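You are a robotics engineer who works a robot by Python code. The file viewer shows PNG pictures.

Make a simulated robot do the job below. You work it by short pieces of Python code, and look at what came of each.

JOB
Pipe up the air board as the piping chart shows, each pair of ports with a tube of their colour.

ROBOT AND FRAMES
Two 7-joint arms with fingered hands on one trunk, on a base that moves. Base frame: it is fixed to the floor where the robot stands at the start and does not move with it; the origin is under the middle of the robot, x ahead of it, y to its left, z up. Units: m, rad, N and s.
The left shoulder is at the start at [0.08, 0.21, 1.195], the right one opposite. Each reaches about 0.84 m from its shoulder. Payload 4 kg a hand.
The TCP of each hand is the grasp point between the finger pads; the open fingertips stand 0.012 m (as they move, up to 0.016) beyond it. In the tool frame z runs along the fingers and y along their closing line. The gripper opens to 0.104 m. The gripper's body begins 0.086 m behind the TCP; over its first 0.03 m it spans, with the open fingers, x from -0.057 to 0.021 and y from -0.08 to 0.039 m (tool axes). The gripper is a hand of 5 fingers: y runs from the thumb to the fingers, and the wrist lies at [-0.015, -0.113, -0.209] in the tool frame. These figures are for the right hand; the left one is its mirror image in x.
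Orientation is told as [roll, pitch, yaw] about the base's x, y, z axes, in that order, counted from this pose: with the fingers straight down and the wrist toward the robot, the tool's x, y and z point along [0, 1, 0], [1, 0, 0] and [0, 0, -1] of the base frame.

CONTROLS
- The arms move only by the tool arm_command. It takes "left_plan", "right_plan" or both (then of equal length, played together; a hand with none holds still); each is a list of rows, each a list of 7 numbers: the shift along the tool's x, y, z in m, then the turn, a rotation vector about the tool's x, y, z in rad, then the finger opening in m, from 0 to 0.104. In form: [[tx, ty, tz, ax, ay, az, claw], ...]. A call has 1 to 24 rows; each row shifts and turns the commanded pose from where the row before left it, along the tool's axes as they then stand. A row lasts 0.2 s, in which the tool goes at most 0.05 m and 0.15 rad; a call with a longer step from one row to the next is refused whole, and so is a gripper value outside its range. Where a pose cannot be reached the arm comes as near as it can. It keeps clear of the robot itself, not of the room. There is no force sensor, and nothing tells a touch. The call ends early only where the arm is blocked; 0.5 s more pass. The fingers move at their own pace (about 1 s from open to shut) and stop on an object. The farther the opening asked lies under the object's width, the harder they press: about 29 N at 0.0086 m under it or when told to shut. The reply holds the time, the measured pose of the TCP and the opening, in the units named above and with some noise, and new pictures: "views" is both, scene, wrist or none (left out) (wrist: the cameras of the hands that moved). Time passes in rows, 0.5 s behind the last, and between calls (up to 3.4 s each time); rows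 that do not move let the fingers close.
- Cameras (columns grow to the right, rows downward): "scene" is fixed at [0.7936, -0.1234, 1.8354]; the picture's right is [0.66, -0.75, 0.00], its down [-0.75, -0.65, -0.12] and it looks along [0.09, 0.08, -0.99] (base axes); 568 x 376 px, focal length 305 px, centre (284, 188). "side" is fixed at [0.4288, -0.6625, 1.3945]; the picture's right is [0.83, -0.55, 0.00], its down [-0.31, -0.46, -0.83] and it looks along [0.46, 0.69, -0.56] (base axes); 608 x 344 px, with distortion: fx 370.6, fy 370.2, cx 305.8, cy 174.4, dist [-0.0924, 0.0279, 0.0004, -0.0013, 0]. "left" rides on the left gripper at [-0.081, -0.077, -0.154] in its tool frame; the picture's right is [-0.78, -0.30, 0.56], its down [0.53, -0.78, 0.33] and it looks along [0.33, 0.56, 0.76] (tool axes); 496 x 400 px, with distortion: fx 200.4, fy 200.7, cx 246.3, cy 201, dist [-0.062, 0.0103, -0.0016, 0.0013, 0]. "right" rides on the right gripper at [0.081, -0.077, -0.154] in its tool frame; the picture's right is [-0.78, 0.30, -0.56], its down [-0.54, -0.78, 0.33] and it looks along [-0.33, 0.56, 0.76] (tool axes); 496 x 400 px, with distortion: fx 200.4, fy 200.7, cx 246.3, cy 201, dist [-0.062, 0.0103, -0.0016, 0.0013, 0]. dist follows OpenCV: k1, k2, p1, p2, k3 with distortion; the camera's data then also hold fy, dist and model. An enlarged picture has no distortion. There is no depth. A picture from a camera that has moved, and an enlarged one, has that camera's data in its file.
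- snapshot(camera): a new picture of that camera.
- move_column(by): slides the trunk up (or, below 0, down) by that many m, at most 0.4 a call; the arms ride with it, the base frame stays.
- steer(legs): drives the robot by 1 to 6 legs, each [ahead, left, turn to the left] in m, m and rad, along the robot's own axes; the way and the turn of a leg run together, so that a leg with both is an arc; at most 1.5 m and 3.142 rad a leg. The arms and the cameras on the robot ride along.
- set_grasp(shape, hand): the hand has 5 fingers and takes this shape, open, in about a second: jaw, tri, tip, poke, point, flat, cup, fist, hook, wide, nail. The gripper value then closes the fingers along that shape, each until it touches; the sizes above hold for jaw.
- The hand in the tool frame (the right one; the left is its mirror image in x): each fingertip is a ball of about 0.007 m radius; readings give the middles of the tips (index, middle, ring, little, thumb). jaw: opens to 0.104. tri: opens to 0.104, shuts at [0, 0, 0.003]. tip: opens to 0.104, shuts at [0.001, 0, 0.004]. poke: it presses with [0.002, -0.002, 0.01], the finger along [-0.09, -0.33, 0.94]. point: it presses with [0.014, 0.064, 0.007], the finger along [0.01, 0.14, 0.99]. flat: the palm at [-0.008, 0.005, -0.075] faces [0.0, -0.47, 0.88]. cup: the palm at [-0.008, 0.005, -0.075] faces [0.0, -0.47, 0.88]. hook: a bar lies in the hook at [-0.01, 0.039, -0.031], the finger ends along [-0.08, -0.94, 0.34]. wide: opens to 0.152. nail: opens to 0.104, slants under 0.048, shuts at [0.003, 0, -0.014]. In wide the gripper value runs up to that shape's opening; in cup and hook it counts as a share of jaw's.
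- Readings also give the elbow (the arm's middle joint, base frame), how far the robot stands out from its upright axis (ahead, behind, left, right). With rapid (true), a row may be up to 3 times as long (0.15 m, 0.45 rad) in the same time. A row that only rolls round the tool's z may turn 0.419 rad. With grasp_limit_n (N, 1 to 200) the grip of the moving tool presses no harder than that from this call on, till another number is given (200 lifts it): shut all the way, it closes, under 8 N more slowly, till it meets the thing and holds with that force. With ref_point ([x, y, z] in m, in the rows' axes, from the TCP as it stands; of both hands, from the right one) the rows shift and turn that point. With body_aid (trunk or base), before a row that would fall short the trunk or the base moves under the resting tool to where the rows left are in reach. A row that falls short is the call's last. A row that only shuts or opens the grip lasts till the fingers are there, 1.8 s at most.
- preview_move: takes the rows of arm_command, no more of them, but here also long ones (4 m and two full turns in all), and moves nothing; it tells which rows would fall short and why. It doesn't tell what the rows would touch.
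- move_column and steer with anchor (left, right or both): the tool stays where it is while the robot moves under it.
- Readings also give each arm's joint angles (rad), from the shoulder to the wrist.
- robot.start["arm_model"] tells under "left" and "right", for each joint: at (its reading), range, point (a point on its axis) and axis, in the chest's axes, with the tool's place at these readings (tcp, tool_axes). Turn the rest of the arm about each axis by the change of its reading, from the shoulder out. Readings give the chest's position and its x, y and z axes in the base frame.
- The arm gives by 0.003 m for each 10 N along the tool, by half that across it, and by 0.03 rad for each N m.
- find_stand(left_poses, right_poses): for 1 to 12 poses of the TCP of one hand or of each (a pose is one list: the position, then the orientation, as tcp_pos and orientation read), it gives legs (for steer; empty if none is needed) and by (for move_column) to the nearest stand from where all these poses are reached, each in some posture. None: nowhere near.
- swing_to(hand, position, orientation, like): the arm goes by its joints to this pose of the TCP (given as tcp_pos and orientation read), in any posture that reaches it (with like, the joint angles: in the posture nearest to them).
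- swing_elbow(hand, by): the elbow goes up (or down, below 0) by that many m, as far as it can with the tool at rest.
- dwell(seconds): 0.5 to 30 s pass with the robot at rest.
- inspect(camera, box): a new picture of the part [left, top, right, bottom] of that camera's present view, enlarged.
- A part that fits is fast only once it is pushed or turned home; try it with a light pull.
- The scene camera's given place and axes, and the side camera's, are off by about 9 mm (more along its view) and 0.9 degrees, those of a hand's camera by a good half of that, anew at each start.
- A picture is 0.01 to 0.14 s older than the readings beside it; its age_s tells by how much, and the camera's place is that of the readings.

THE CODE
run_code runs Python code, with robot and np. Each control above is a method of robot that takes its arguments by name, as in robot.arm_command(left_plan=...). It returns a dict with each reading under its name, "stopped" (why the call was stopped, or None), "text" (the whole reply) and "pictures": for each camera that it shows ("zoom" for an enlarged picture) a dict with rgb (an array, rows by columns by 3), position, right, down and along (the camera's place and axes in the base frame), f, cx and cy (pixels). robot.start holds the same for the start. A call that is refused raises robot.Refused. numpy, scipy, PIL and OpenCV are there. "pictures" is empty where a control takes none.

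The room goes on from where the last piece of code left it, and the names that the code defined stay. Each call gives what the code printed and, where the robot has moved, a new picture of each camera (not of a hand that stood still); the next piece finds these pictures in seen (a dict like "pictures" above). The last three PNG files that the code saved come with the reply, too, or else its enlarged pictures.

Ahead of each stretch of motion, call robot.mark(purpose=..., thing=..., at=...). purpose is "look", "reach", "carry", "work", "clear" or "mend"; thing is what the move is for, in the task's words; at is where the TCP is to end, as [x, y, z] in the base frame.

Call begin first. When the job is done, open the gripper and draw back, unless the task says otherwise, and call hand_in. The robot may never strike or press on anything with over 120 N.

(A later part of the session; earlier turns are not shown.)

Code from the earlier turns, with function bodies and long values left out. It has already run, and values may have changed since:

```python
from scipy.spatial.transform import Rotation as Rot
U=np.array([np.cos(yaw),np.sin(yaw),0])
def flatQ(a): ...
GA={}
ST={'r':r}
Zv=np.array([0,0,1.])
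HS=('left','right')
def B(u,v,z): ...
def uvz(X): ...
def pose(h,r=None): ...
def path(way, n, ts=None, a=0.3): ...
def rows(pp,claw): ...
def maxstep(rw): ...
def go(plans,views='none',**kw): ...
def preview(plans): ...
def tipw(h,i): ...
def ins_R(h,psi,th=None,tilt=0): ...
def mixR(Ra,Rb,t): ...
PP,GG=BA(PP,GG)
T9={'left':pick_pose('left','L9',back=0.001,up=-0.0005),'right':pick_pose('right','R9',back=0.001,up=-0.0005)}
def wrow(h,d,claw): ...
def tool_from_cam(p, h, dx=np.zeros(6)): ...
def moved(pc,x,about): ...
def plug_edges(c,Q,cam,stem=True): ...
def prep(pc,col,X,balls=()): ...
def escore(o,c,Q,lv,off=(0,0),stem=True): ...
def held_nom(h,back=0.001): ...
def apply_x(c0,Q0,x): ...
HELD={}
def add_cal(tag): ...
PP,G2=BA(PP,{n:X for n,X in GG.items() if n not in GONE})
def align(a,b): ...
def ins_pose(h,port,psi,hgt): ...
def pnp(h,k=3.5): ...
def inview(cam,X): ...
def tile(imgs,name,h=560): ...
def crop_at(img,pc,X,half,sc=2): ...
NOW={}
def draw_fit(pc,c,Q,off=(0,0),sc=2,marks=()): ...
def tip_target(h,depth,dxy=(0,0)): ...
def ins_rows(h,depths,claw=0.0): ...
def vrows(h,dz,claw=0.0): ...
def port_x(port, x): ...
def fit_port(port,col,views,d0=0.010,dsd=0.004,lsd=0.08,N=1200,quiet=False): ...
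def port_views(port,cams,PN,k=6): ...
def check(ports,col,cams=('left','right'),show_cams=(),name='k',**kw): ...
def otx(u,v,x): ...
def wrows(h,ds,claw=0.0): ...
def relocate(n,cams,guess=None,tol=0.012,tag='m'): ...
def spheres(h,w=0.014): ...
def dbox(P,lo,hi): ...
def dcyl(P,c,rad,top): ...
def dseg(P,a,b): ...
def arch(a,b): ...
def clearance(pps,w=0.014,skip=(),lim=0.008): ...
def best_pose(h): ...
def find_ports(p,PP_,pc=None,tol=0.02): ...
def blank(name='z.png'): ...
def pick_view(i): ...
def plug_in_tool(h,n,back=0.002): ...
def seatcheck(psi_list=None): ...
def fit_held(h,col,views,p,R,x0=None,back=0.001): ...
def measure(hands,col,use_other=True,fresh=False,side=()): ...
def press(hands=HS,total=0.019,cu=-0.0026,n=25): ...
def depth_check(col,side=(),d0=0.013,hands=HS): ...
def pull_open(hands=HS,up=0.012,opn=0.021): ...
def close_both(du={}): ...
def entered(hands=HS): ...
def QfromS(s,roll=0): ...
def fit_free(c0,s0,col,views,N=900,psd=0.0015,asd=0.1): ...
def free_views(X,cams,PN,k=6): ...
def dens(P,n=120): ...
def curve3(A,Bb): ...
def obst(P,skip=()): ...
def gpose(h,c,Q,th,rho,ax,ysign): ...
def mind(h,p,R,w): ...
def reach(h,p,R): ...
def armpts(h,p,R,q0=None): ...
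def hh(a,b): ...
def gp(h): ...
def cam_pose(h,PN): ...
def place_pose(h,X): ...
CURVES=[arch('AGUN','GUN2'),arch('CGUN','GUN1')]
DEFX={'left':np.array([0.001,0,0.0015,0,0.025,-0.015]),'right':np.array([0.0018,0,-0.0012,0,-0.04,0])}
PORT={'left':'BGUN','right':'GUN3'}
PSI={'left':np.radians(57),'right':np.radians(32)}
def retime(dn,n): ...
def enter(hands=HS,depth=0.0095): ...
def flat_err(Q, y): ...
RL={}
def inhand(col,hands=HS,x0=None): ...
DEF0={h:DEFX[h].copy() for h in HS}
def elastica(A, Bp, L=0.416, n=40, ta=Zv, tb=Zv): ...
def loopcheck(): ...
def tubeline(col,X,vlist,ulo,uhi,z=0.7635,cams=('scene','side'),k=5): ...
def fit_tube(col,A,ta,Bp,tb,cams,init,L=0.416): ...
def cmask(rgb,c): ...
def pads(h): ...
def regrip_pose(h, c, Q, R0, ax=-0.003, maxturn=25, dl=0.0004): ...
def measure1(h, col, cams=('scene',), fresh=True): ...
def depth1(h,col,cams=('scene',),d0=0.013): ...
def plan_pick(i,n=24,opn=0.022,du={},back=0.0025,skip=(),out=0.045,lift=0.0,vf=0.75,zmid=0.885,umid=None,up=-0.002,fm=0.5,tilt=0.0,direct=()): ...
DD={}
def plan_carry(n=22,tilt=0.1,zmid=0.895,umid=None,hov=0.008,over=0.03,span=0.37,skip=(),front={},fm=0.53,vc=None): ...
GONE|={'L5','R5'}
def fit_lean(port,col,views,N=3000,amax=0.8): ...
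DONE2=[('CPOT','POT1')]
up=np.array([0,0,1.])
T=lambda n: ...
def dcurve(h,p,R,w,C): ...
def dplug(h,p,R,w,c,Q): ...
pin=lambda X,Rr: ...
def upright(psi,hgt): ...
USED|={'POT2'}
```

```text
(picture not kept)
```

```python
h='left';N=NOW[h];cw,Qw=N['p']+N['R']@HELD[h][0],N['R']@HELD[h][1]
t3=np.cross(Qw[:,0],N['R'][:,1]);A=Rot.from_rotvec(np.cross(Zv,t3)*np.radians(6)).as_matrix();mouth=PP['APOT']
ce,Qe=mouth+A@(cw+0.0008*Zv-mouth),A@Qw
p,R=regrip_pose(h,ce,Qe,N['R'],ax=-0.003,maxturn=14,dl=0.0);print(uvz(p-N['p']),mind(h,p,R,0.02),reach(h,p,R))
pp=path([(N['p'],N['R']),(p,R)],3,a=0.3);pl=[[0,0,0,0,0,0,0.019]]+rows(pp,0.019);print(maxstep(pl))
robot.mark(purpose='mend',thing='re-centre the grip on the red plug in port A POT',at=p.tolist())
r=go({h:pl})
PN={'left':pnp('left')};vs=free_views(ce,['left','side','scene'],PN);c2,Q2=fit_lean('APOT','r',vs,amax=0.6)
def rel(h,c,Q,PN):
    pc_,Rc_=cam_pose(h,PN);d=c-(pc_+Rc_@np.array([0,-0.0007,0.0036]));s=Q[:,0];y=Rc_[:,1]
    print('plug-pinch axial,y,third',(np.array([d@s,d@y,d@np.cross(s,y)])*1e3).round(1),'s.y',round(s@y,3),'theta',np.degrees(np.arccos(s@Rc_[:,2])).round(1),'off flats',round(np.degrees(np.arctan2(y@Q[:,2],y@Q[:,1]))%60-30,1));return pc_,Rc_
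pc_,Rc_=rel(h,c2,Q2,PN)
```

```text
left off flats by -16.2 new psi 21.1
[ 0.0034 -0.0049  0.003 ] ((0.0084, 'AGUN', 'it'), (0.0143, 'tube0', 'idip')) (0.0001, 1.07)
(np.float64(0.0027918011190503733), np.float64(0.12376040849469433))
t 222.2 stopped None chest [0.4318, 0.0678, 1.1948]
  left uvz [1.0454 0.2301 0.8287] ori [-0.573, -0.008, 0.17] w 0.0196 tips [-0.0009, 0.0158, 0.0034] [-0.0007, -0.0173, 0.0033] elb [0.6  0.31 0.92]
  right uvz [ 1.006  -0.0525  0.8175] ori [0.963, -0.003, -1.068] w 0.0223 tips [0.0013, 0.0176, 0.0046] [0.0006, -0.018, 0.0022] elb [0.51 0.02 0.91]
["left joints allow a turn about the tool's z of: [1.92, -1.92]"]
left pnp 4 ports; shift [-0.9  0.1 -0.8] rot [ 0.2 -0.1  0.5] rms mm 0.06
APOT mouth off [1.1 1.1] depth 4.8 stem [ 0.0247  0.0639 -0.9976] lean 3.9 centre [1.0447 0.2318 0.8215] score [169, 168, 168] offs [ 0.1 -0.1 -0.  -0.2  0.2 -0.1]
plug-pinch axial,y,third [ 2.9 -0.  -3.5] s.y 0.037 theta 35.8 off flats -0.4
at 222 s; pictures: scene, left, side, a.png, b.png, z.png
```

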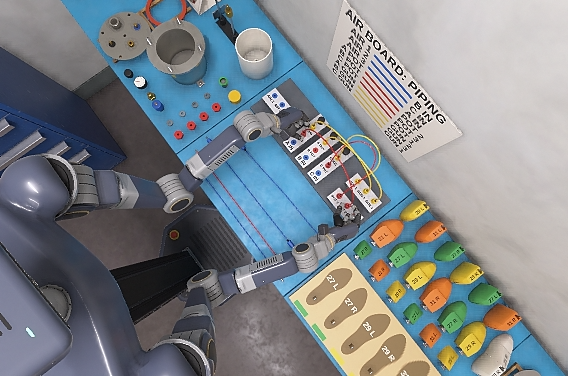

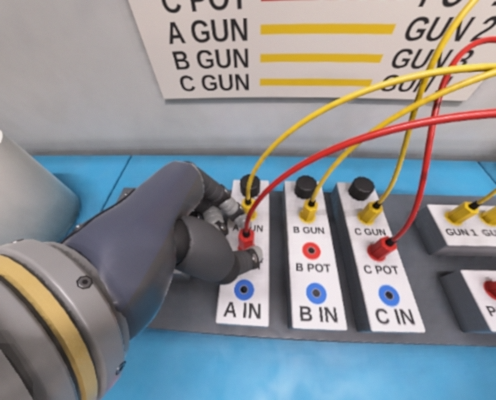

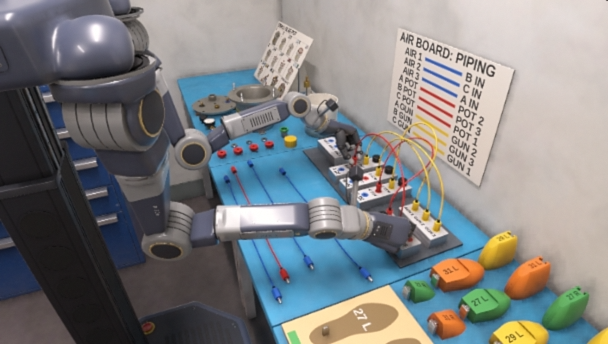

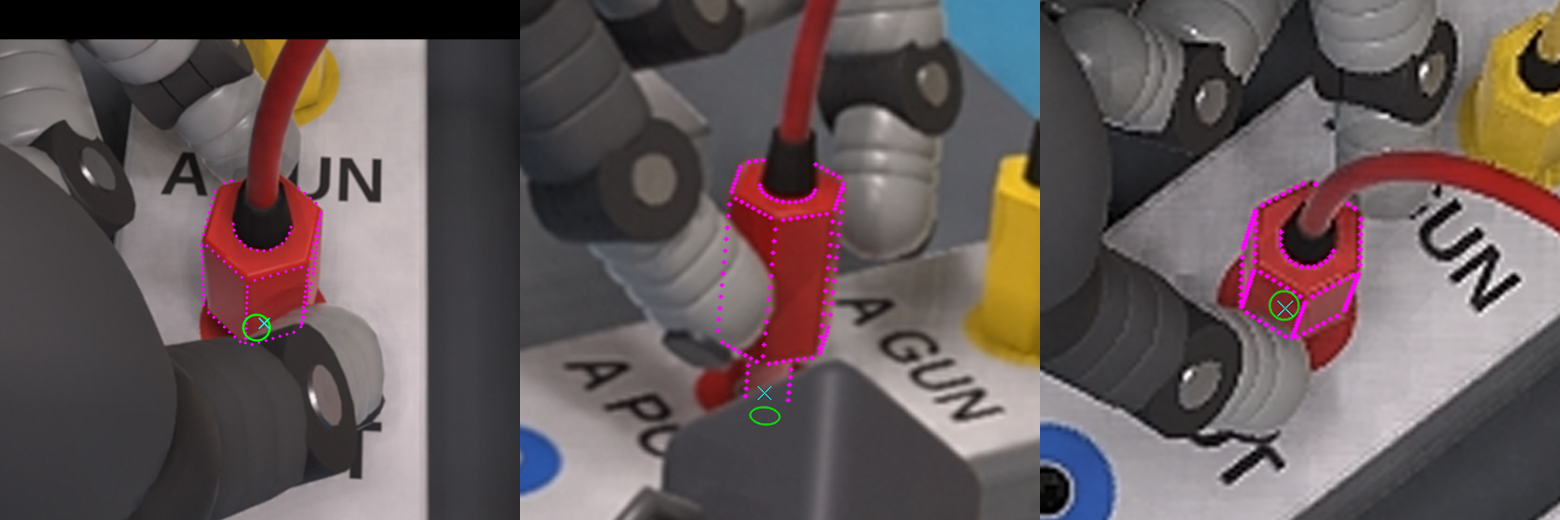

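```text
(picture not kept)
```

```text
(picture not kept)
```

```python
p,R=regrip_pose(h,c2,Q2,Rc_,ax=-0.003,maxturn=0,dl=0.0003)
pp=path([(pc_,Rc_),(p,R)],2,a=0.3);pl=rows(pp,0.019)+[[0,0,0,0,0,0,0.0],[0,0,0,0,0,0,0.0]];print(maxstep(pl))
r=go({h:pl},grasp_limit_n=10)
measure1('left','r',cams=('side','scene'));entered(('left',))
```

```text
left off flats by -0.3 new psi 20.7
(np.float64(0.0017157516922394888), np.float64(0.04122867364082517))
t 224.0 stopped None chest [0.4317, 0.0678, 1.1948]
  left uvz [1.0446 0.2339 0.8283] ori [-0.647, -0.05, 0.173] w 0.0094 tips [-0.0013, 0.0119, 0.0044] [-0.0007, -0.012, 0.0036] elb [0.58 0.31 0.92]
  right uvz [ 1.0059 -0.0525  0.8176] ori [0.962, -0.002, -1.063] w 0.0223 tips [0.0013, 0.0176, 0.0046] [0.0006, -0.018, 0.0022] elb [0.51 0.02 0.91]
["left joints allow a turn about the tool's z of: [1.92, -2.094]"]
left pnp 4 ports; shift [-0.6  0.1 -1.1] rot [ 0.4 -0.1 -0.4] rms mm 0.04
left shift mm [1.2 0.1 0.5] roll,pitch,yaw deg [25.9  1.6 -1.8] offs [0.2 0.  0.2 0.2] score [150.6, 149.6, 146.6]
  == left APOT tip-port mm (u,v,z) [ 0.4  1.8 -4.2] lean deg [-0.5  4.6]
left gap 0.0239 plug beyond index/thumb (mm) [-1.  0.] axial [2.5 2.7]
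entered True
at 224 s; pictures: scene, left, side, m_left.png, z.png
```

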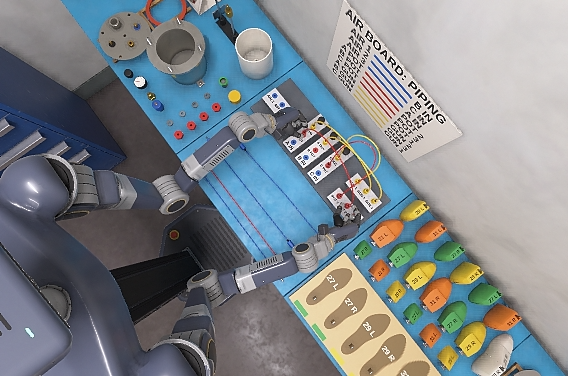

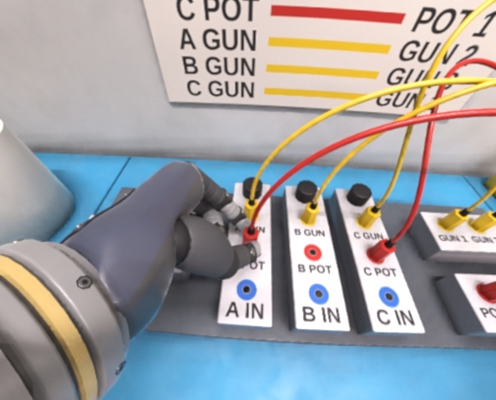

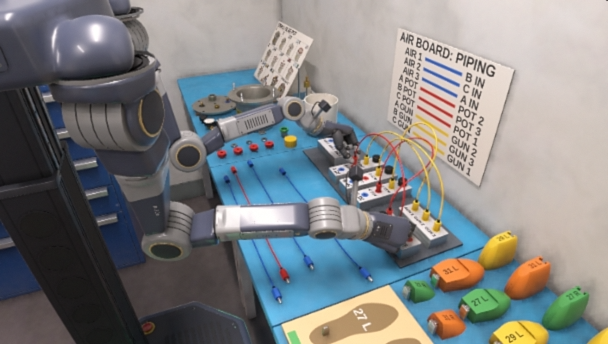

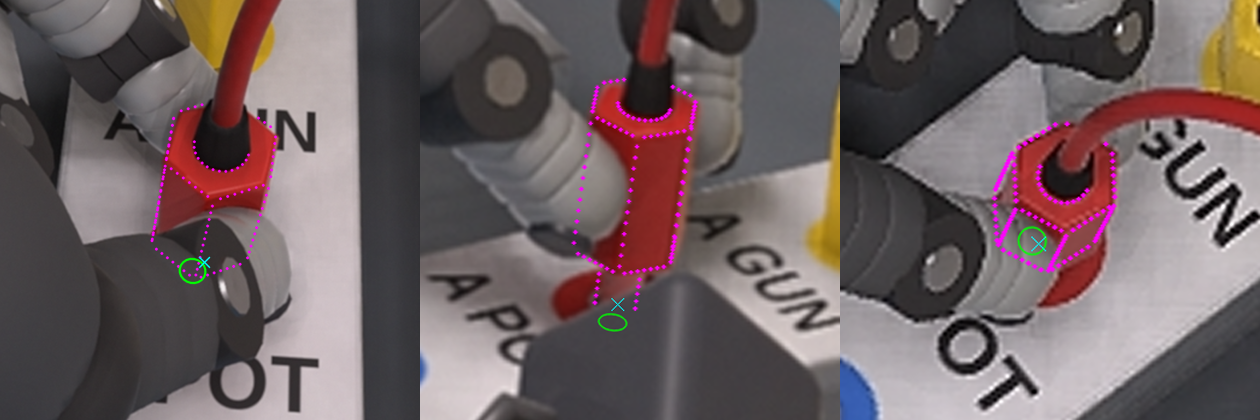

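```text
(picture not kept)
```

```python
def press2(hands,dcmd=0.0245,cu=-0.0024,n=25,bias={}):
    plans={}
    for h in hands:
        N=NOW[h];d0=-uvz(N['tip']-PP[PORT[h]])[2];b=np.array(bias.get(h,(0,0)));p1,R1=tip_target(h,d0+0.001,b)
        pp=[(N['p'],N['R']),(0.5*(N['p']+p1),mixR(N['R'],R1,0.5)),(p1,R1)]
        for f,g in((0.2,0),(0.45,0.2),(0.75,0.6),(1,1),(1,1)): pp.append(tip_target(h,d0+0.001+f*(dcmd-d0-0.001),b+[cu*g,0]))
        plans[h]=rows(pp,0.0)
    return go(plans,grasp_limit_n=n)
robot.mark(purpose='work',thing='press red plug home in port A POT',at=(pose('left')[0]-0.01*Zv).tolist())
r=press2(('left',),bias={'left':(0.0003,0.0004)})
depth1('left','r',cams=('side','scene'))
```

```text
t 226.0 stopped None chest [0.4299, 0.0675, 1.1947]
  left uvz [1.0432 0.2358 0.8172] ori [-0.743, -0.039, 0.179] w 0.0087 tips [-0.0009, 0.0115, 0.0043] [-0.0014, -0.0106, 0.0029] elb [0.58 0.32 0.91]
  right uvz [ 1.0062 -0.0529  0.8182] ori [0.962, -0.002, -1.063] w 0.0223 tips [0.0013, 0.0176, 0.0046] [0.0006, -0.018, 0.0022] elb [0.51 0.02 0.9 ]
["left joints allow a turn about the tool's z of: [1.745, -2.094]"]
left pnp 5 ports; shift [-0.2 -0.2  0.7] rot [ 0.7 -0.2 -0.9] rms mm 0.04
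  ## APOT off mm [0.1 0.5] depth 14.0 lean [-0.7 -0.4] roll 5 offs [-0.2  0.   0.  -0.1  0.1  0.2] score [135, 132] alt depth 14.0
at 226 s; pictures: scene, left, side, d_left.png, z.png
```

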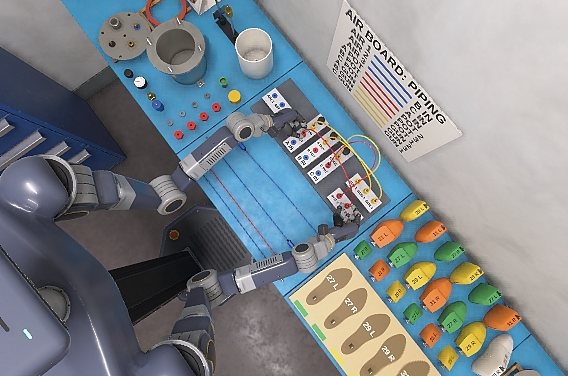

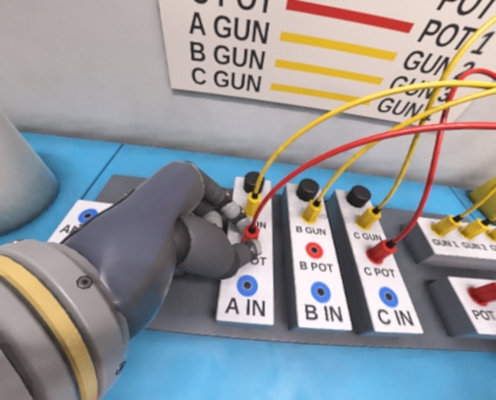

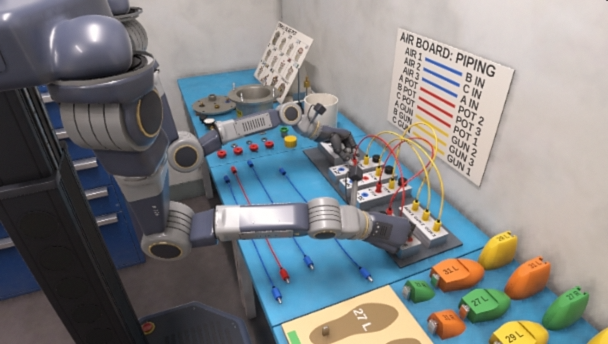

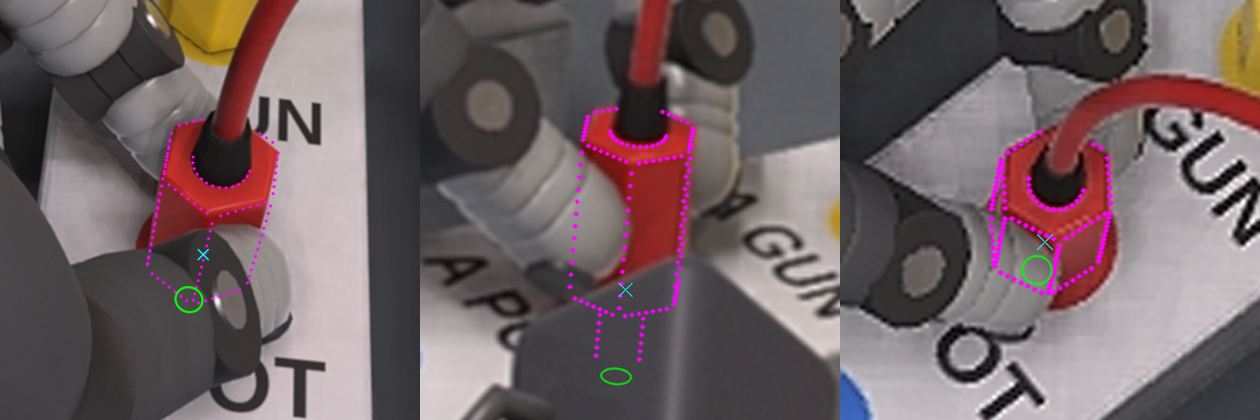

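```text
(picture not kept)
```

```python
robot.mark(purpose='work',thing='light pull on red plug in port A POT, then let go',at=(pose('left')[0]+0.004*Zv).tolist())
r=pull_open(('left',),up=0.011)
depth1('left','r',cams=('side','scene'))
for n in ['L2','R2','L1','R1']: RL[n]=relocate(n,['scene','side'])
print('tube 1 near R2');tubeline('b',B(0.69,-0.045,0.765),[-0.03,-0.045,-0.06],0.67,0.71)
print('tube 4 near R2 / L2 is beyond');print([ (n,uvz(GG[n]),uvz(flatQ(GA[n])[:,0])) for n in('L2','R2','L1','R1','L4','R4')])
blank('b.png');blank()
```

```text
t 228.1 stopped None chest [0.4331, 0.0689, 1.1944]
  left uvz [1.0434 0.2347 0.8177] ori [-0.729, -0.029, 0.176] w 0.0218 tips [0.0005, 0.0175, 0.005] [-0.0001, -0.0184, 0.003] elb [0.58 0.31 0.91]
  right uvz [ 1.0069 -0.0519  0.8173] ori [0.962, -0.002, -1.063] w 0.0223 tips [0.0013, 0.0176, 0.0046] [0.0006, -0.018, 0.0022] elb [0.51 0.02 0.91]
["left joints allow a turn about the tool's z of: [1.745, -2.094]"]
left pnp 4 ports; shift [-0.4  0.3 -0.3] rot [ 0.2 -0.1 -0.2] rms mm 0.03
  ## APOT off mm [ 0.9 -0.1] depth 14.1 lean [ 0.4 -1. ] roll 13 offs [ 0.   0.   0.1 -0.1  0.2 -0.2] score [159, 159] alt depth 14.2
L2 not seen
R2 ['side'] moved [0.3 0.2 0. ] turn 0.1 inl 0.71
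L1 ['side'] moved [ 0.2 -0.1  0. ] turn -2.1 inl 0.74
R1 ['side'] moved [0.2 0.2 0. ] turn -0.3 inl 0.8
tube 1 near R2
scene [None, None, None]
side [(0.6846, 0.6888), (0.6848, 0.689), (0.685, 0.6892)]
tube 4 near R2 / L2 is beyond
[('L2', array([0.7183, 0.4052, 0.7676]), array([-0.007,  1.   ,  0.   ])), ('R2', array([ 0.7185, -0.0511,  0.7676]), array([-0.0028, -1.    ,  0.    ])), ('L1', array([0.6866, 0.3624, 0.7676]), array([-0.0204,  0.9998,  0.    ])), ('R1', array([ 0.686 , -0.0935,  0.7676]), array([-0.0042, -1.    ,  0.    ])), ('L4', array([0.7761, 0.42  , 0.7676]), array([-0.0093,  1.    ,  0.    ])), ('R4', array([ 0.7815, -0.036 ,  0.7676]), array([ 0.0134, -0.9999,  0.    ]))]
at 228 s; pictures: scene, left, side, d_left.png, b.png, z.png
```

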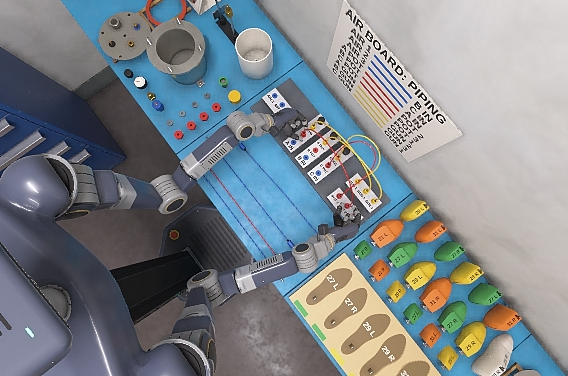

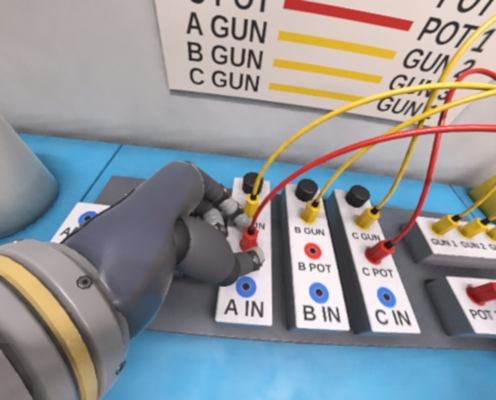

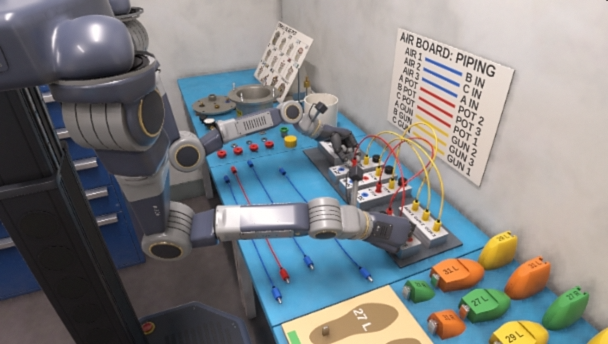

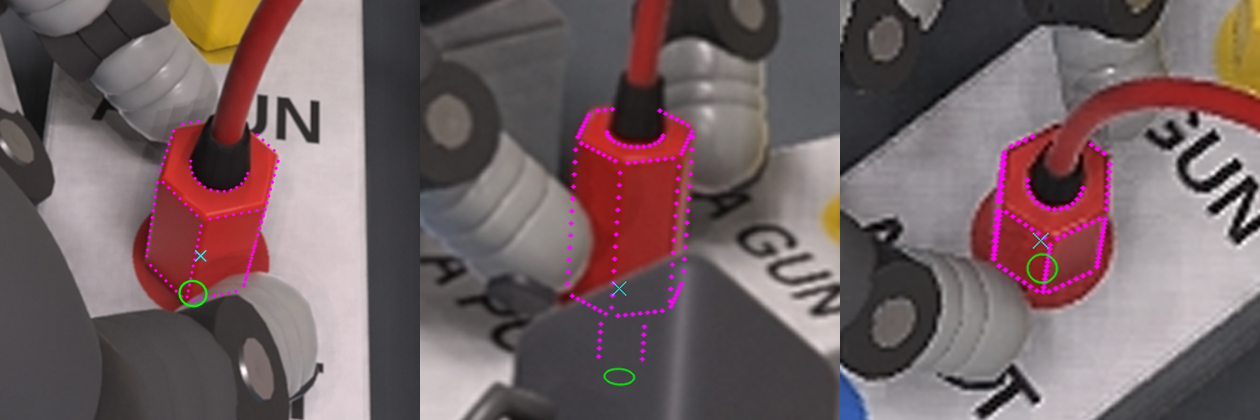

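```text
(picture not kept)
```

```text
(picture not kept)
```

```python
USED|={'APOT'};DONE2.append(('APOT','POT2'))
CR2=fit_tube('r',T('APOT'),up,T('POT2'),up,['left','right','scene','side'],[(1.05,0.215,0.91),(1.06,0.14,0.96),(1.05,0.04,0.96),(1.02,-0.03,0.91)]);print(CR2[::5].round(3))
CURVES.append(CR2)
for h in HS: DEFX[h]=DEF0[h].copy();DEFX[h][0]=0.0015;c_,Q_=apply_x(*held_nom(h),DEFX[h]);HELD[h]=(c_,Q_,DEFX[h])
PORT.update(left='BPOT',right='POT3')
for pl_,pr_ in[(35,0),(45,10),(55,20),(65,30)]:
    PSI.update(left=np.radians(pl_),right=np.radians(pr_));print(pl_,pr_,[reach(h,*ins_pose(h,PORT[h],PSI[h],-0.014)) for h in HS]);seatcheck()
plans=plan_pick(2,n=24,skip=('POT2','APOT'),fm=0.5);preview(plans);blank('b.png');blank()
```

```text
[[ 1.044  0.232  0.832]
 [ 1.052  0.219  0.873]
 [ 1.062  0.19   0.908]
 [ 1.056  0.157  0.935]
 [ 1.045  0.122  0.95 ]
 [ 1.04   0.082  0.954]
 [ 1.037  0.041  0.946]
 [ 1.031  0.002  0.927]
 [ 1.021 -0.028  0.899]
 [ 1.012 -0.045  0.864]]
35 0 [(0.0001, 1.19), (0.0002, 0.55)]
 clear left {'tube4': (0.0002, 'mpp', 0), 'APOT': (0.0032, 'rpip', 2), 'blkA': (0.0101, 'lpip', 2), 'blkB': (0.0033, 'tt', 2)}
 clear right {'blkPOT': (0.0035, 'tt', 2)}
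 hand-hand 0.233 0
45 10 [(0.0002, 1.15), (0.0002, 0.66)]
 clear left {'tube4': (0.0068, 'ipip', 0), 'blkA': (0.0101, 'lpip', 2), 'blkB': (0.0033, 'tt', 2), 'APOT': (0.0089, 'mpip', 2)}
 clear right {'blkPOT': (0.0035, 'tt', 2)}
 hand-hand 0.22 0
55 20 [(0.0002, 1.07), (0.0001, 0.8)]
 clear left {'tube4': (0.0092, 'ipip', 0), 'blkA': (0.0101, 'lpip', 2), 'blkB': (0.0033, 'tt', 2), 'APOT': (0.0116, 'mpip', 2)}
 clear right {'blkPOT': (0.0035, 'tt', 2)}
 hand-hand 0.19 0
65 30 [(0.0002, 0.91), (0.0001, 0.96)]
 clear left {'blkA': (0.0114, 'lpip', 2), 'blkB': (0.0033, 'tt', 2)}
 clear right {'blkPOT': (0.0035, 'tt', 2)}
 hand-hand 0.153 1
left pnp 4 ports; shift [-0.4  0.3 -0.3] rot [ 0.2 -0.1 -0.2] rms mm 0.03
right pnp 2 ports; shift [-0.7 -0.5 -1.3] rot [-0.4  0.1 -0. ] rms mm 0.05
left [0.029 0.118]
right [0.021 0.143]
 clear left {'blkA': (0.0063, 'tt', 0), 'L1': (0.0011, 'tip', 24), 'table': (0.0046, 'idip', 24)}
 clear right {'blkPOT': (0.0043, 'lpip', 0), 'table': (0.0046, 'idip', 24)}
 hand-hand 0.04 20
right hand would fall short: row 18 (row 18: the arm would meet the robot's body; short by 0.021 m and 0.14 rad; another posture of the arm reaches the last pose; with body_aid the robot looks for a place from which the rows are in reach)
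left fingertips at the last pose, as now bent (base frame): [[0.801, 0.255, 0.766], [0.772, 0.224, 0.807], [0.772, 0.228, 0.826], [0.77, 0.231, 0.839], [0.765, 0.262, 0.767]]
right fingertips at the last pose, as now bent (base frame): [[0.713, -0.188, 0.764], [0.698, -0.152, 0.805], [0.694, -0.154, 0.823], [0.692, -0.157, 0.836], [0.678, -0.181, 0.766]]
at 228 s; pictures: scene, side, b.png, z.png
```

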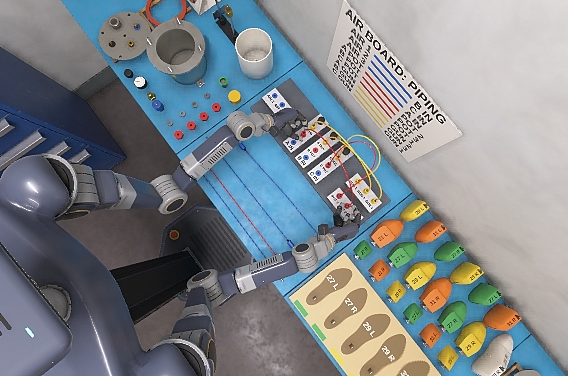

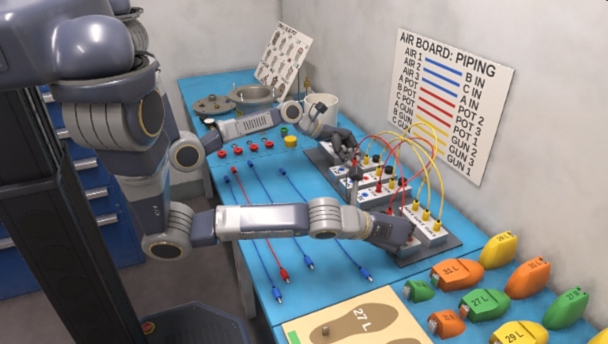

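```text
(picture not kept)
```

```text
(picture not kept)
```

```python
import io,contextlib
def quiet(f,*a,**k):
    with contextlib.redirect_stdout(io.StringIO()): return f(*a,**k)
BP={h:quiet(best_pose,h) for h in HS};_bp=best_pose;best_pose=lambda h:BP[h]
for fm,um,zm,vf in[(0.65,None,0.885,0.75),(0.5,0.88,0.885,0.75),(0.65,0.88,0.87,0.75),(0.75,0.88,0.87,0.75),(0.5,None,0.85,0.75),(0.5,None,0.92,0.75)]:
    plans=quiet(plan_pick,2,n=24,skip=('POT2','APOT'),fm=fm,umid=um,zmid=zm,vf=vf);t=robot.preview_move(left_plan=plans['left'],right_plan=plans['right'])['text'].split('\n')[0];print(fm,um,zm,np.round(maxstep(plans['right']),3),t[:170])
best_pose=_bp
print(ST['r']['right_joint angles'],ST['r']['right_elbow']);blank()
```

```text
0.65 None 0.885 [0.026 0.143] every row is in reach
0.5 0.88 0.885 [0.027 0.143] every row is in reach
0.65 0.88 0.87 [0.033 0.143] every row is in reach
0.75 0.88 0.87 [0.036 0.143] every row is in reach
0.5 None 0.85 [0.02  0.143] every row is in reach
0.5 None 0.92 [0.026 0.143] every row is in reach
[-1.061, 0.283, 1.395, 1.522, 0.216, -0.543, 0.607] [0.5056, -0.0773, 0.9074]
at 228 s; pictures: scene, side, z.png
```

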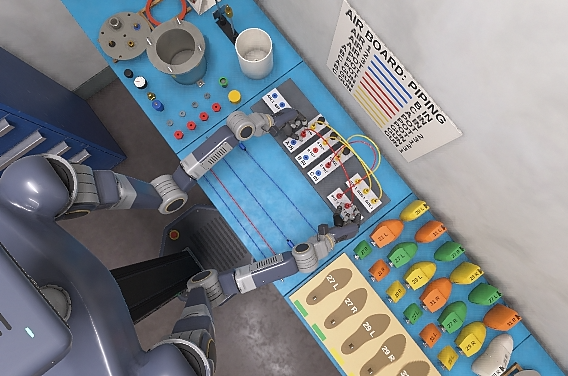

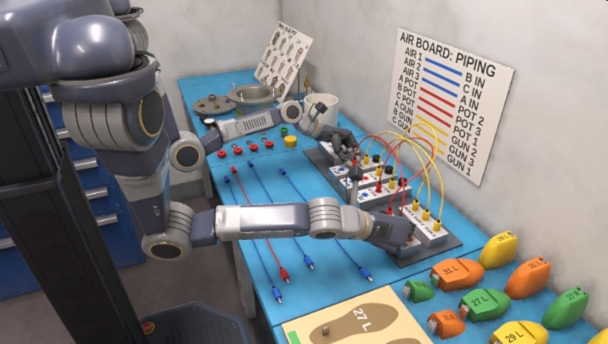

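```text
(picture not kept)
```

```python
plans=plan_pick(2,n=24,skip=('POT2','APOT'),fm=0.62,umid=0.87,zmid=0.875,opn=0.021,back=0.003);pv=preview(plans)
if 'every row is in reach' in pv['text']:
    robot.mark(purpose='reach',thing='plugs of a red tube (for B POT - POT 3)',at=T9['left'][0].tolist())
    r=go(plans,grasp_limit_n=8)
    pick_view(2)
    for h in HS: DD[h]=plug_in_tool(h,h[0].upper()+'2');print(h,'cmd',uvz(T9[h][0]))
blank('b.png');blank()
```

```text
left pnp 4 ports; shift [-0.3  0.3 -0.3] rot [ 0.2 -0.1 -0.2] rms mm 0.03
right pnp 2 ports; shift [-0.7 -0.5 -1.3] rot [-0.4  0.1  0. ] rms mm 0.05
left [0.031 0.118]
right [0.03  0.143]
 clear left {'blkA': (0.0063, 'tt', 0), 'L1': (0.0013, 'tip', 24), 'table': (0.0046, 'idip', 24)}
 clear right {'blkPOT': (0.0043, 'lpip', 0), 'table': (0.0046, 'idip', 24)}
 hand-hand 0.039 21
every row is in reach
left fingertips at the last pose, as now bent (base frame): [[0.801, 0.255, 0.766], [0.772, 0.224, 0.807], [0.771, 0.228, 0.826], [0.77, 0.231, 0.839], [0.764, 0.261, 0.767]]
right fingertips at the last pose, as now bent (base frame): [[0.713, -0.187, 0.764], [0.698, -0.151, 0.805], [0.694, -0.154, 0.823], [0.693, -0.157, 0.836], [0.678, -0.18, 0.766]]
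t 233.4 stopped None chest [0.4303, 0.0688, 1.1961]
  left uvz [0.7195 0.4003 0.7705] ori [0.881, 0.0, -0.188] w 0.0213 tips [0.0001, 0.0176, 0.0037] [0.0016, -0.0178, 0.0025] elb [0.38 0.45 0.93]
  right uvz [ 0.7176 -0.0447  0.7696] ori [-0.871, -0.001, -0.201] w 0.0219 tips [0.0001, 0.0166, 0.0038] [-0.0007, -0.0179, 0.0031] elb [ 0.47 -0.16  0.91]
["left joints allow a turn about the tool's z of: [1.745, -1.047]", "right joints allow a turn about the tool's z of: [0.524, -3.316]"]
left tips-plug [[18.8, -1.9, 0.7], [-16.6, -2.1, 2.6]]
right tips-plug [[15.7, 3.4, -0.5], [-18.8, 3.7, 0.6]]
left L2 plug - pinch mm (u,v,z) [-0.6  1.2 -0.2] cam-based tcp [0.7191 0.4014 0.7691] img shift [-0.3 -1. ]
left cmd [0.7186 0.3996 0.7678]
right R2 plug - pinch mm (u,v,z) [ 2.2 -4.3  0.2] cam-based tcp [ 0.7164 -0.0441  0.7697] img shift [-0.4  0.1]
right cmd [ 0.7188 -0.0455  0.7678]
at 233 s; pictures: scene, right, left, side, a.png, b.png, z.png
```

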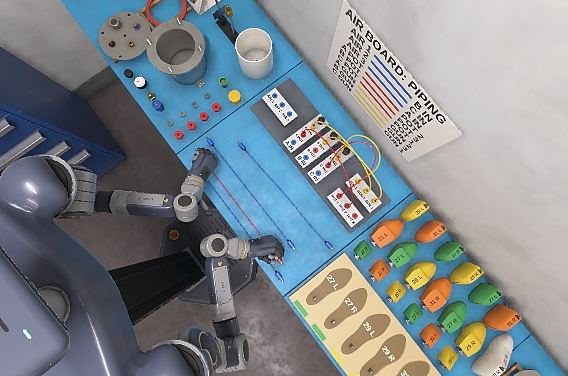

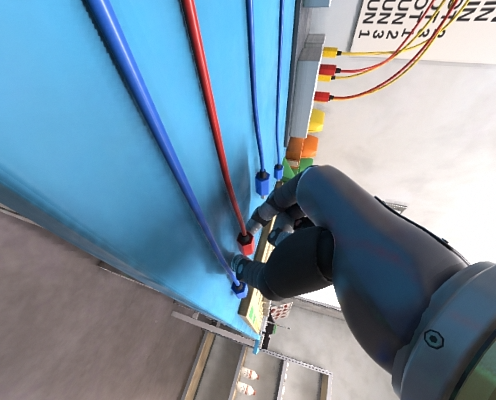

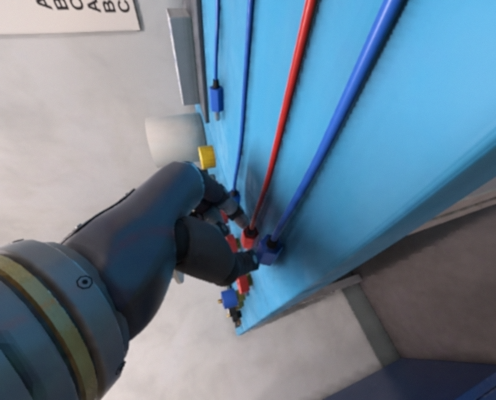

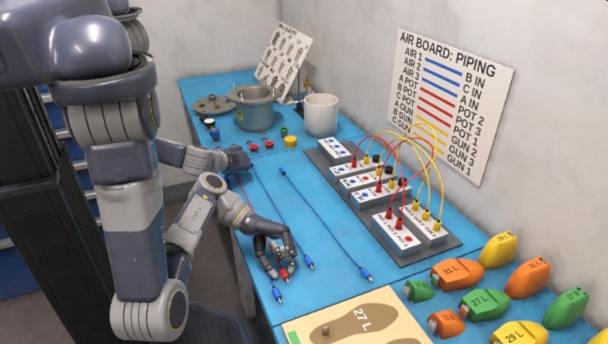

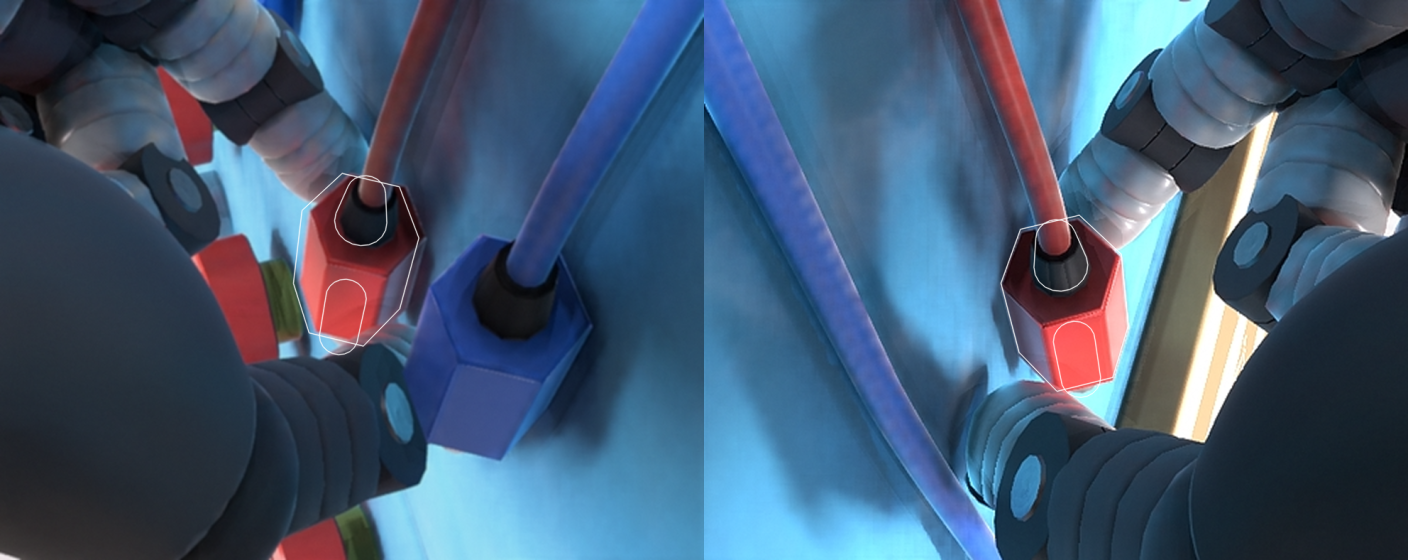

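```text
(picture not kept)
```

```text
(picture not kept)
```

```python
def close_both(du={},n=14,dz=-0.0005):
    plans={h:wrows(h,[(du.get(h,0),0,dz),(0,0,0),(0,0,0)],0.0) for h in HS}
    for h in HS: T9[h]=(T9[h][0]+du.get(h,0)*U+dz*Zv,T9[h][1])
    return go(plans,grasp_limit_n=n)
r=close_both({'right':0.0012,'left':-0.0003})
inhand('r')
for h in HS: pads(h)
```

```text
t 234.4 stopped None chest [0.4307, 0.0688, 1.196]
  left uvz [0.7196 0.4003 0.7708] ori [0.88, -0.004, -0.189] w 0.0129 tips [-0.0004, 0.0141, 0.0039] [0.0003, -0.011, 0.0022] elb [0.38 0.45 0.93]
  right uvz [ 0.7196 -0.0451  0.7696] ori [-0.874, -0.008, -0.199] w 0.0138 tips [-0.0005, 0.0145, 0.0033] [-0.0002, -0.0116, 0.0027] elb [ 0.47 -0.16  0.91]
["left joints allow a turn about the tool's z of: [1.745, -1.047]", "right joints allow a turn about the tool's z of: [0.524, -3.316]"]
left shift mm [0.5 1.6 0.6] roll,pitch,yaw deg [ 2.4 -0.  -1.5] offs [] score [36.9, 36.7, 36.5]
right shift mm [ 0.7  0.4 -1. ] roll,pitch,yaw deg [-10.    5.3  -0.2] offs [] score [28.0, 27.9, 27.9]
left gap 0.0252 plug beyond index/thumb (mm) [0.2 1.8] axial [1.6 2.4]
right gap 0.0261 plug beyond index/thumb (mm) [1.7 1.8] axial [1.7 2.3]
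at 234 s; pictures: scene, right, left, side, a.png, b.png, z.png
```

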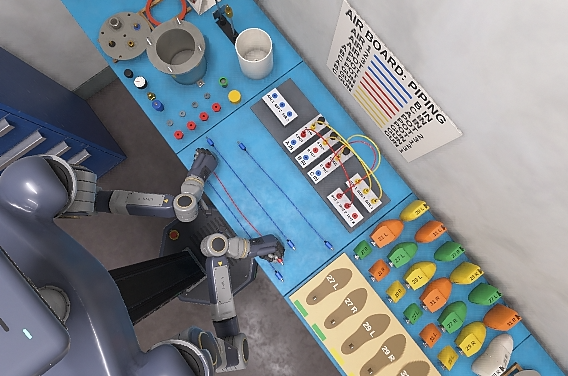

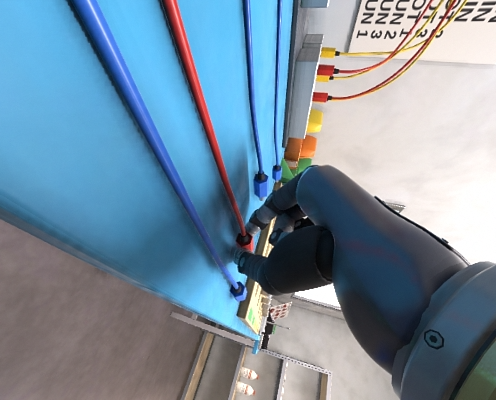

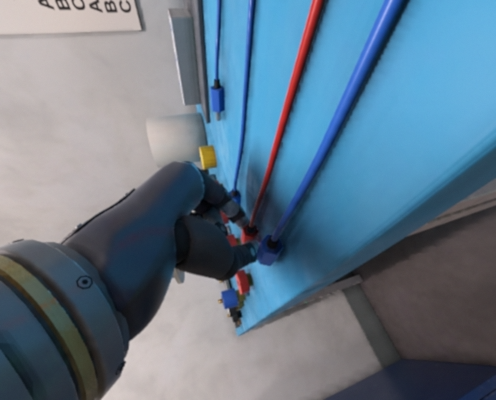

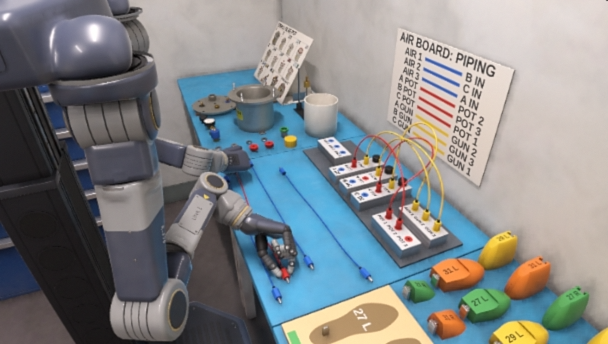

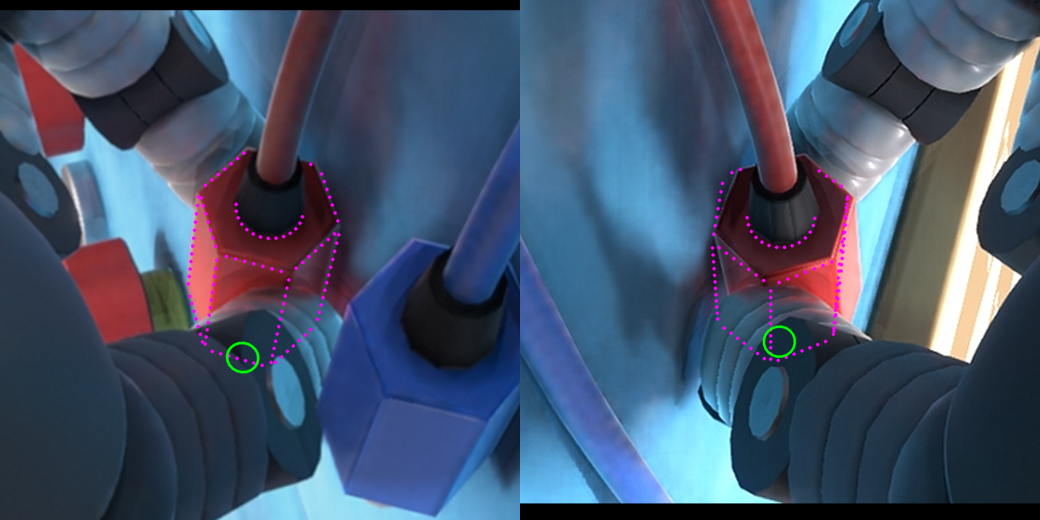

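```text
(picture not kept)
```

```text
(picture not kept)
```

```python
GONE|={'L2','R2'}
PSI.update(left=np.radians(56),right=np.radians(15))
DEFX['left'][:3]=[0.001,0.0005,0.0012];DEFX['right'][:3]=[0.002,0.0005,-0.001]
plans=plan_carry(tilt=0.0,zmid=0.875,umid=0.87,over={'left':0.022,'right':0.025},front={'left':0.028,'right':0.012},fm=0.5);pv=preview(plans);blank()
```

```text
[array([0.035, 0.143]), array([0.03 , 0.129])]
 clear left {'L1': (0.0023, 'tm', 0), 'table': (0.0041, 'idip', 0)}
 clear right {'table': (0.0041, 'idip', 0)}
 hand-hand 0.033 6
every row is in reach
left fingertips at the last pose, as now bent (base frame): [[1.066, -0.029, 0.837], [1.023, -0.012, 0.871], [1.008, -0.001, 0.866], [0.999, 0.007, 0.864], [1.047, -0.045, 0.837]]
right fingertips at the last pose, as now bent (base frame): [[0.984, -0.29, 0.839], [0.948, -0.321, 0.872], [0.938, -0.335, 0.867], [0.931, -0.346, 0.864], [0.959, -0.28, 0.839]]
at 234 s; pictures: scene, side, z.png
```

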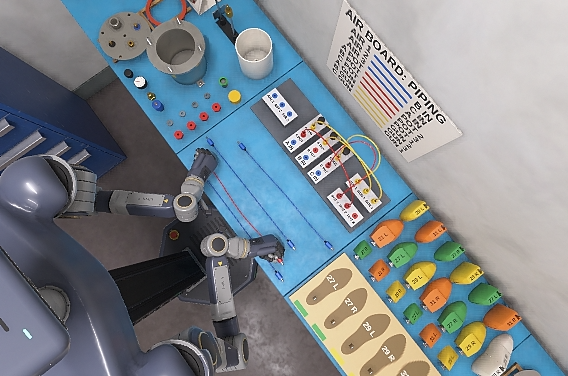

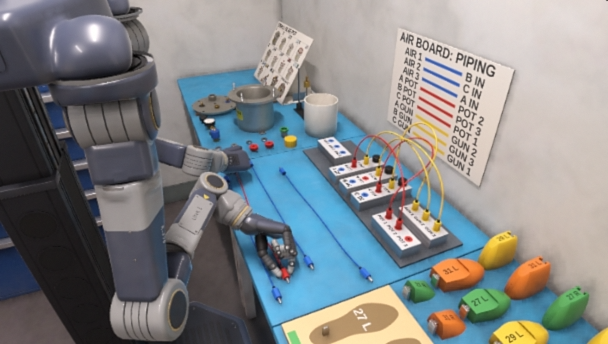

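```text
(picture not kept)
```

```python
robot.mark(purpose='carry',thing='red tube to ports B POT and POT 3',at=ST['pps']['left'][-1][0].tolist())
r=go(plans,grasp_limit_n=14)
measure1('left','r',cams=('right','side','scene'));measure1('right','r',cams=('left','scene'))
```

```text
t 240.5 stopped None chest [0.4337, 0.0673, 1.1946]
  left uvz [1.0422 0.1641 0.8383] ori [-0.722, -0.016, 0.78] w 0.01 tips [-0.0009, 0.0141, 0.0037] [-0.0006, -0.0125, 0.0028] elb [0.59 0.29 0.92]
  right uvz [ 1.007  -0.0958  0.8413] ori [0.734, -0.001, -0.455] w 0.0124 tips [0.0004, 0.0122, 0.0039] [-0.0002, -0.0134, 0.0028] elb [0.66 0.01 0.96]
["left joints allow a turn about the tool's z of: [1.047, -2.269]", "right joints allow a turn about the tool's z of: [2.269, -1.396]"]
left pnp 3 ports; shift [-1.1  0.3  0.2] rot [ 0.3 -0.  -0.9] rms mm 0.05
right pnp 4 ports; shift [-0.7  0.7 -0.1] rot [-0.5  0.1  1.2] rms mm 0.05
left shift mm [0.4 1.2 2.3] roll,pitch,yaw deg [-0.7 -0.   1.4] offs [-0.2 -0.1 -0.2 -0.2  0.1 -0.1] score [200.9, 200.2, 200.1]
  == left BPOT tip-port mm (u,v,z) [2.4 0.2 8.3] lean deg [2.4 1.1]
left gap 0.0266 plug beyond index/thumb (mm) [1.6 2.4] axial [2.  2.5]
left pnp 3 ports; shift [-1.1  0.3  0.2] rot [ 0.3 -0.  -0.9] rms mm 0.05
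right pnp 4 ports; shift [-0.7  0.7 -0.1] rot [-0.5  0.1  1.2] rms mm 0.05
right shift mm [ 2.9  0.1 -1.5] roll,pitch,yaw deg [ 8.7 -1.1  0.4] offs [ 0.1 -0.5] score [100.0, 99.9, 99.8]
  == right POT3 tip-port mm (u,v,z) [-1.8  1.8  8.4] lean deg [0.7 0.9]
right gap 0.0256 plug beyond index/thumb (mm) [1.  2.2] axial [4.  4.5]
at 241 s; pictures: scene, right, left, side, m_left.png, m_right.png, z.png
```

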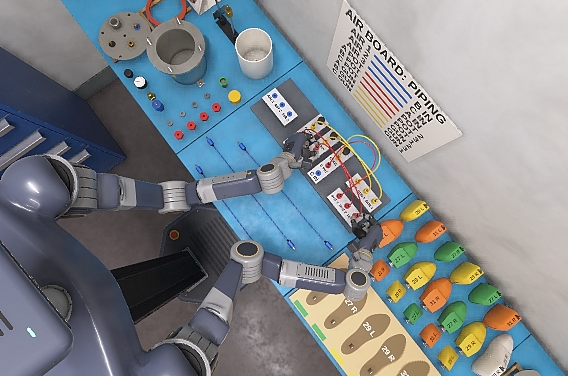

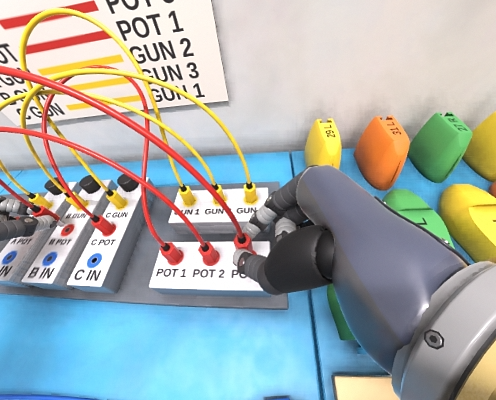

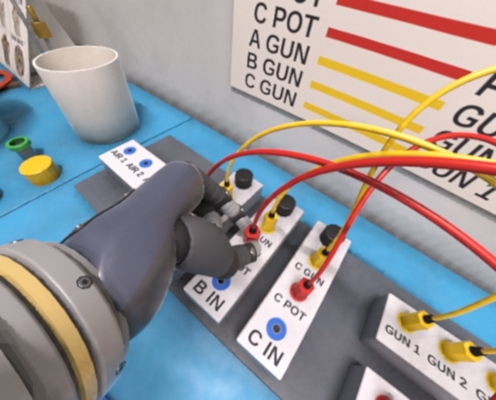

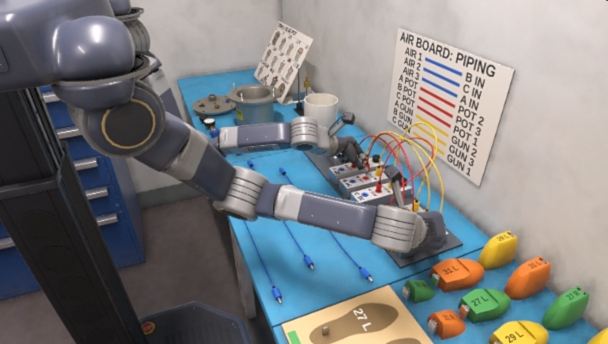

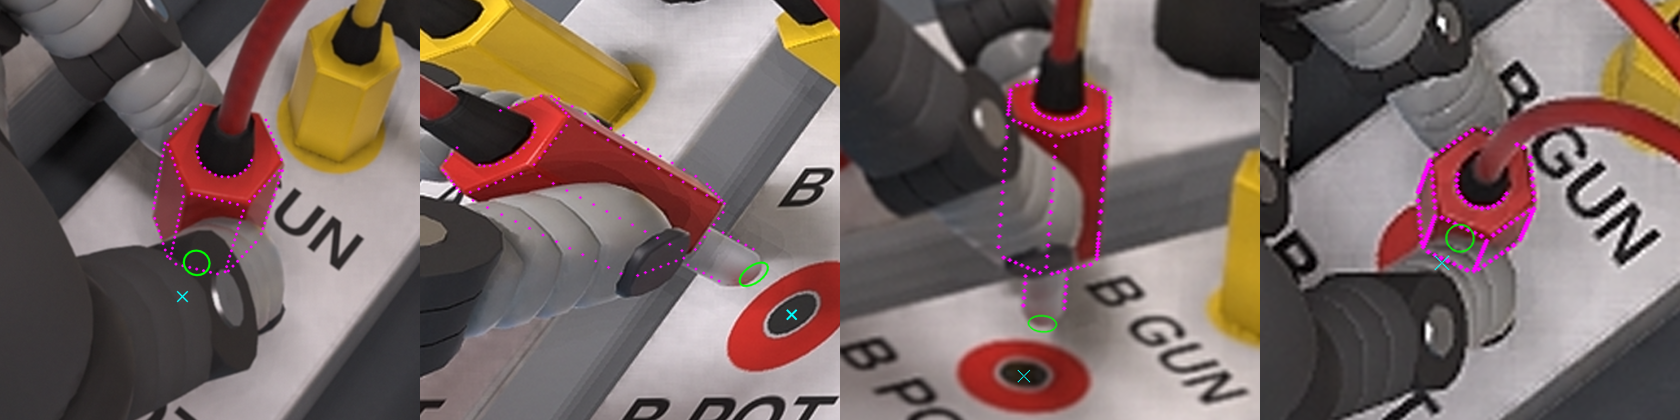

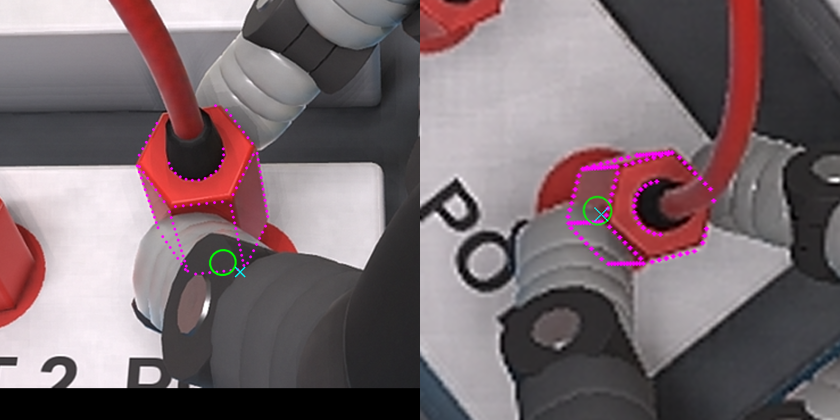

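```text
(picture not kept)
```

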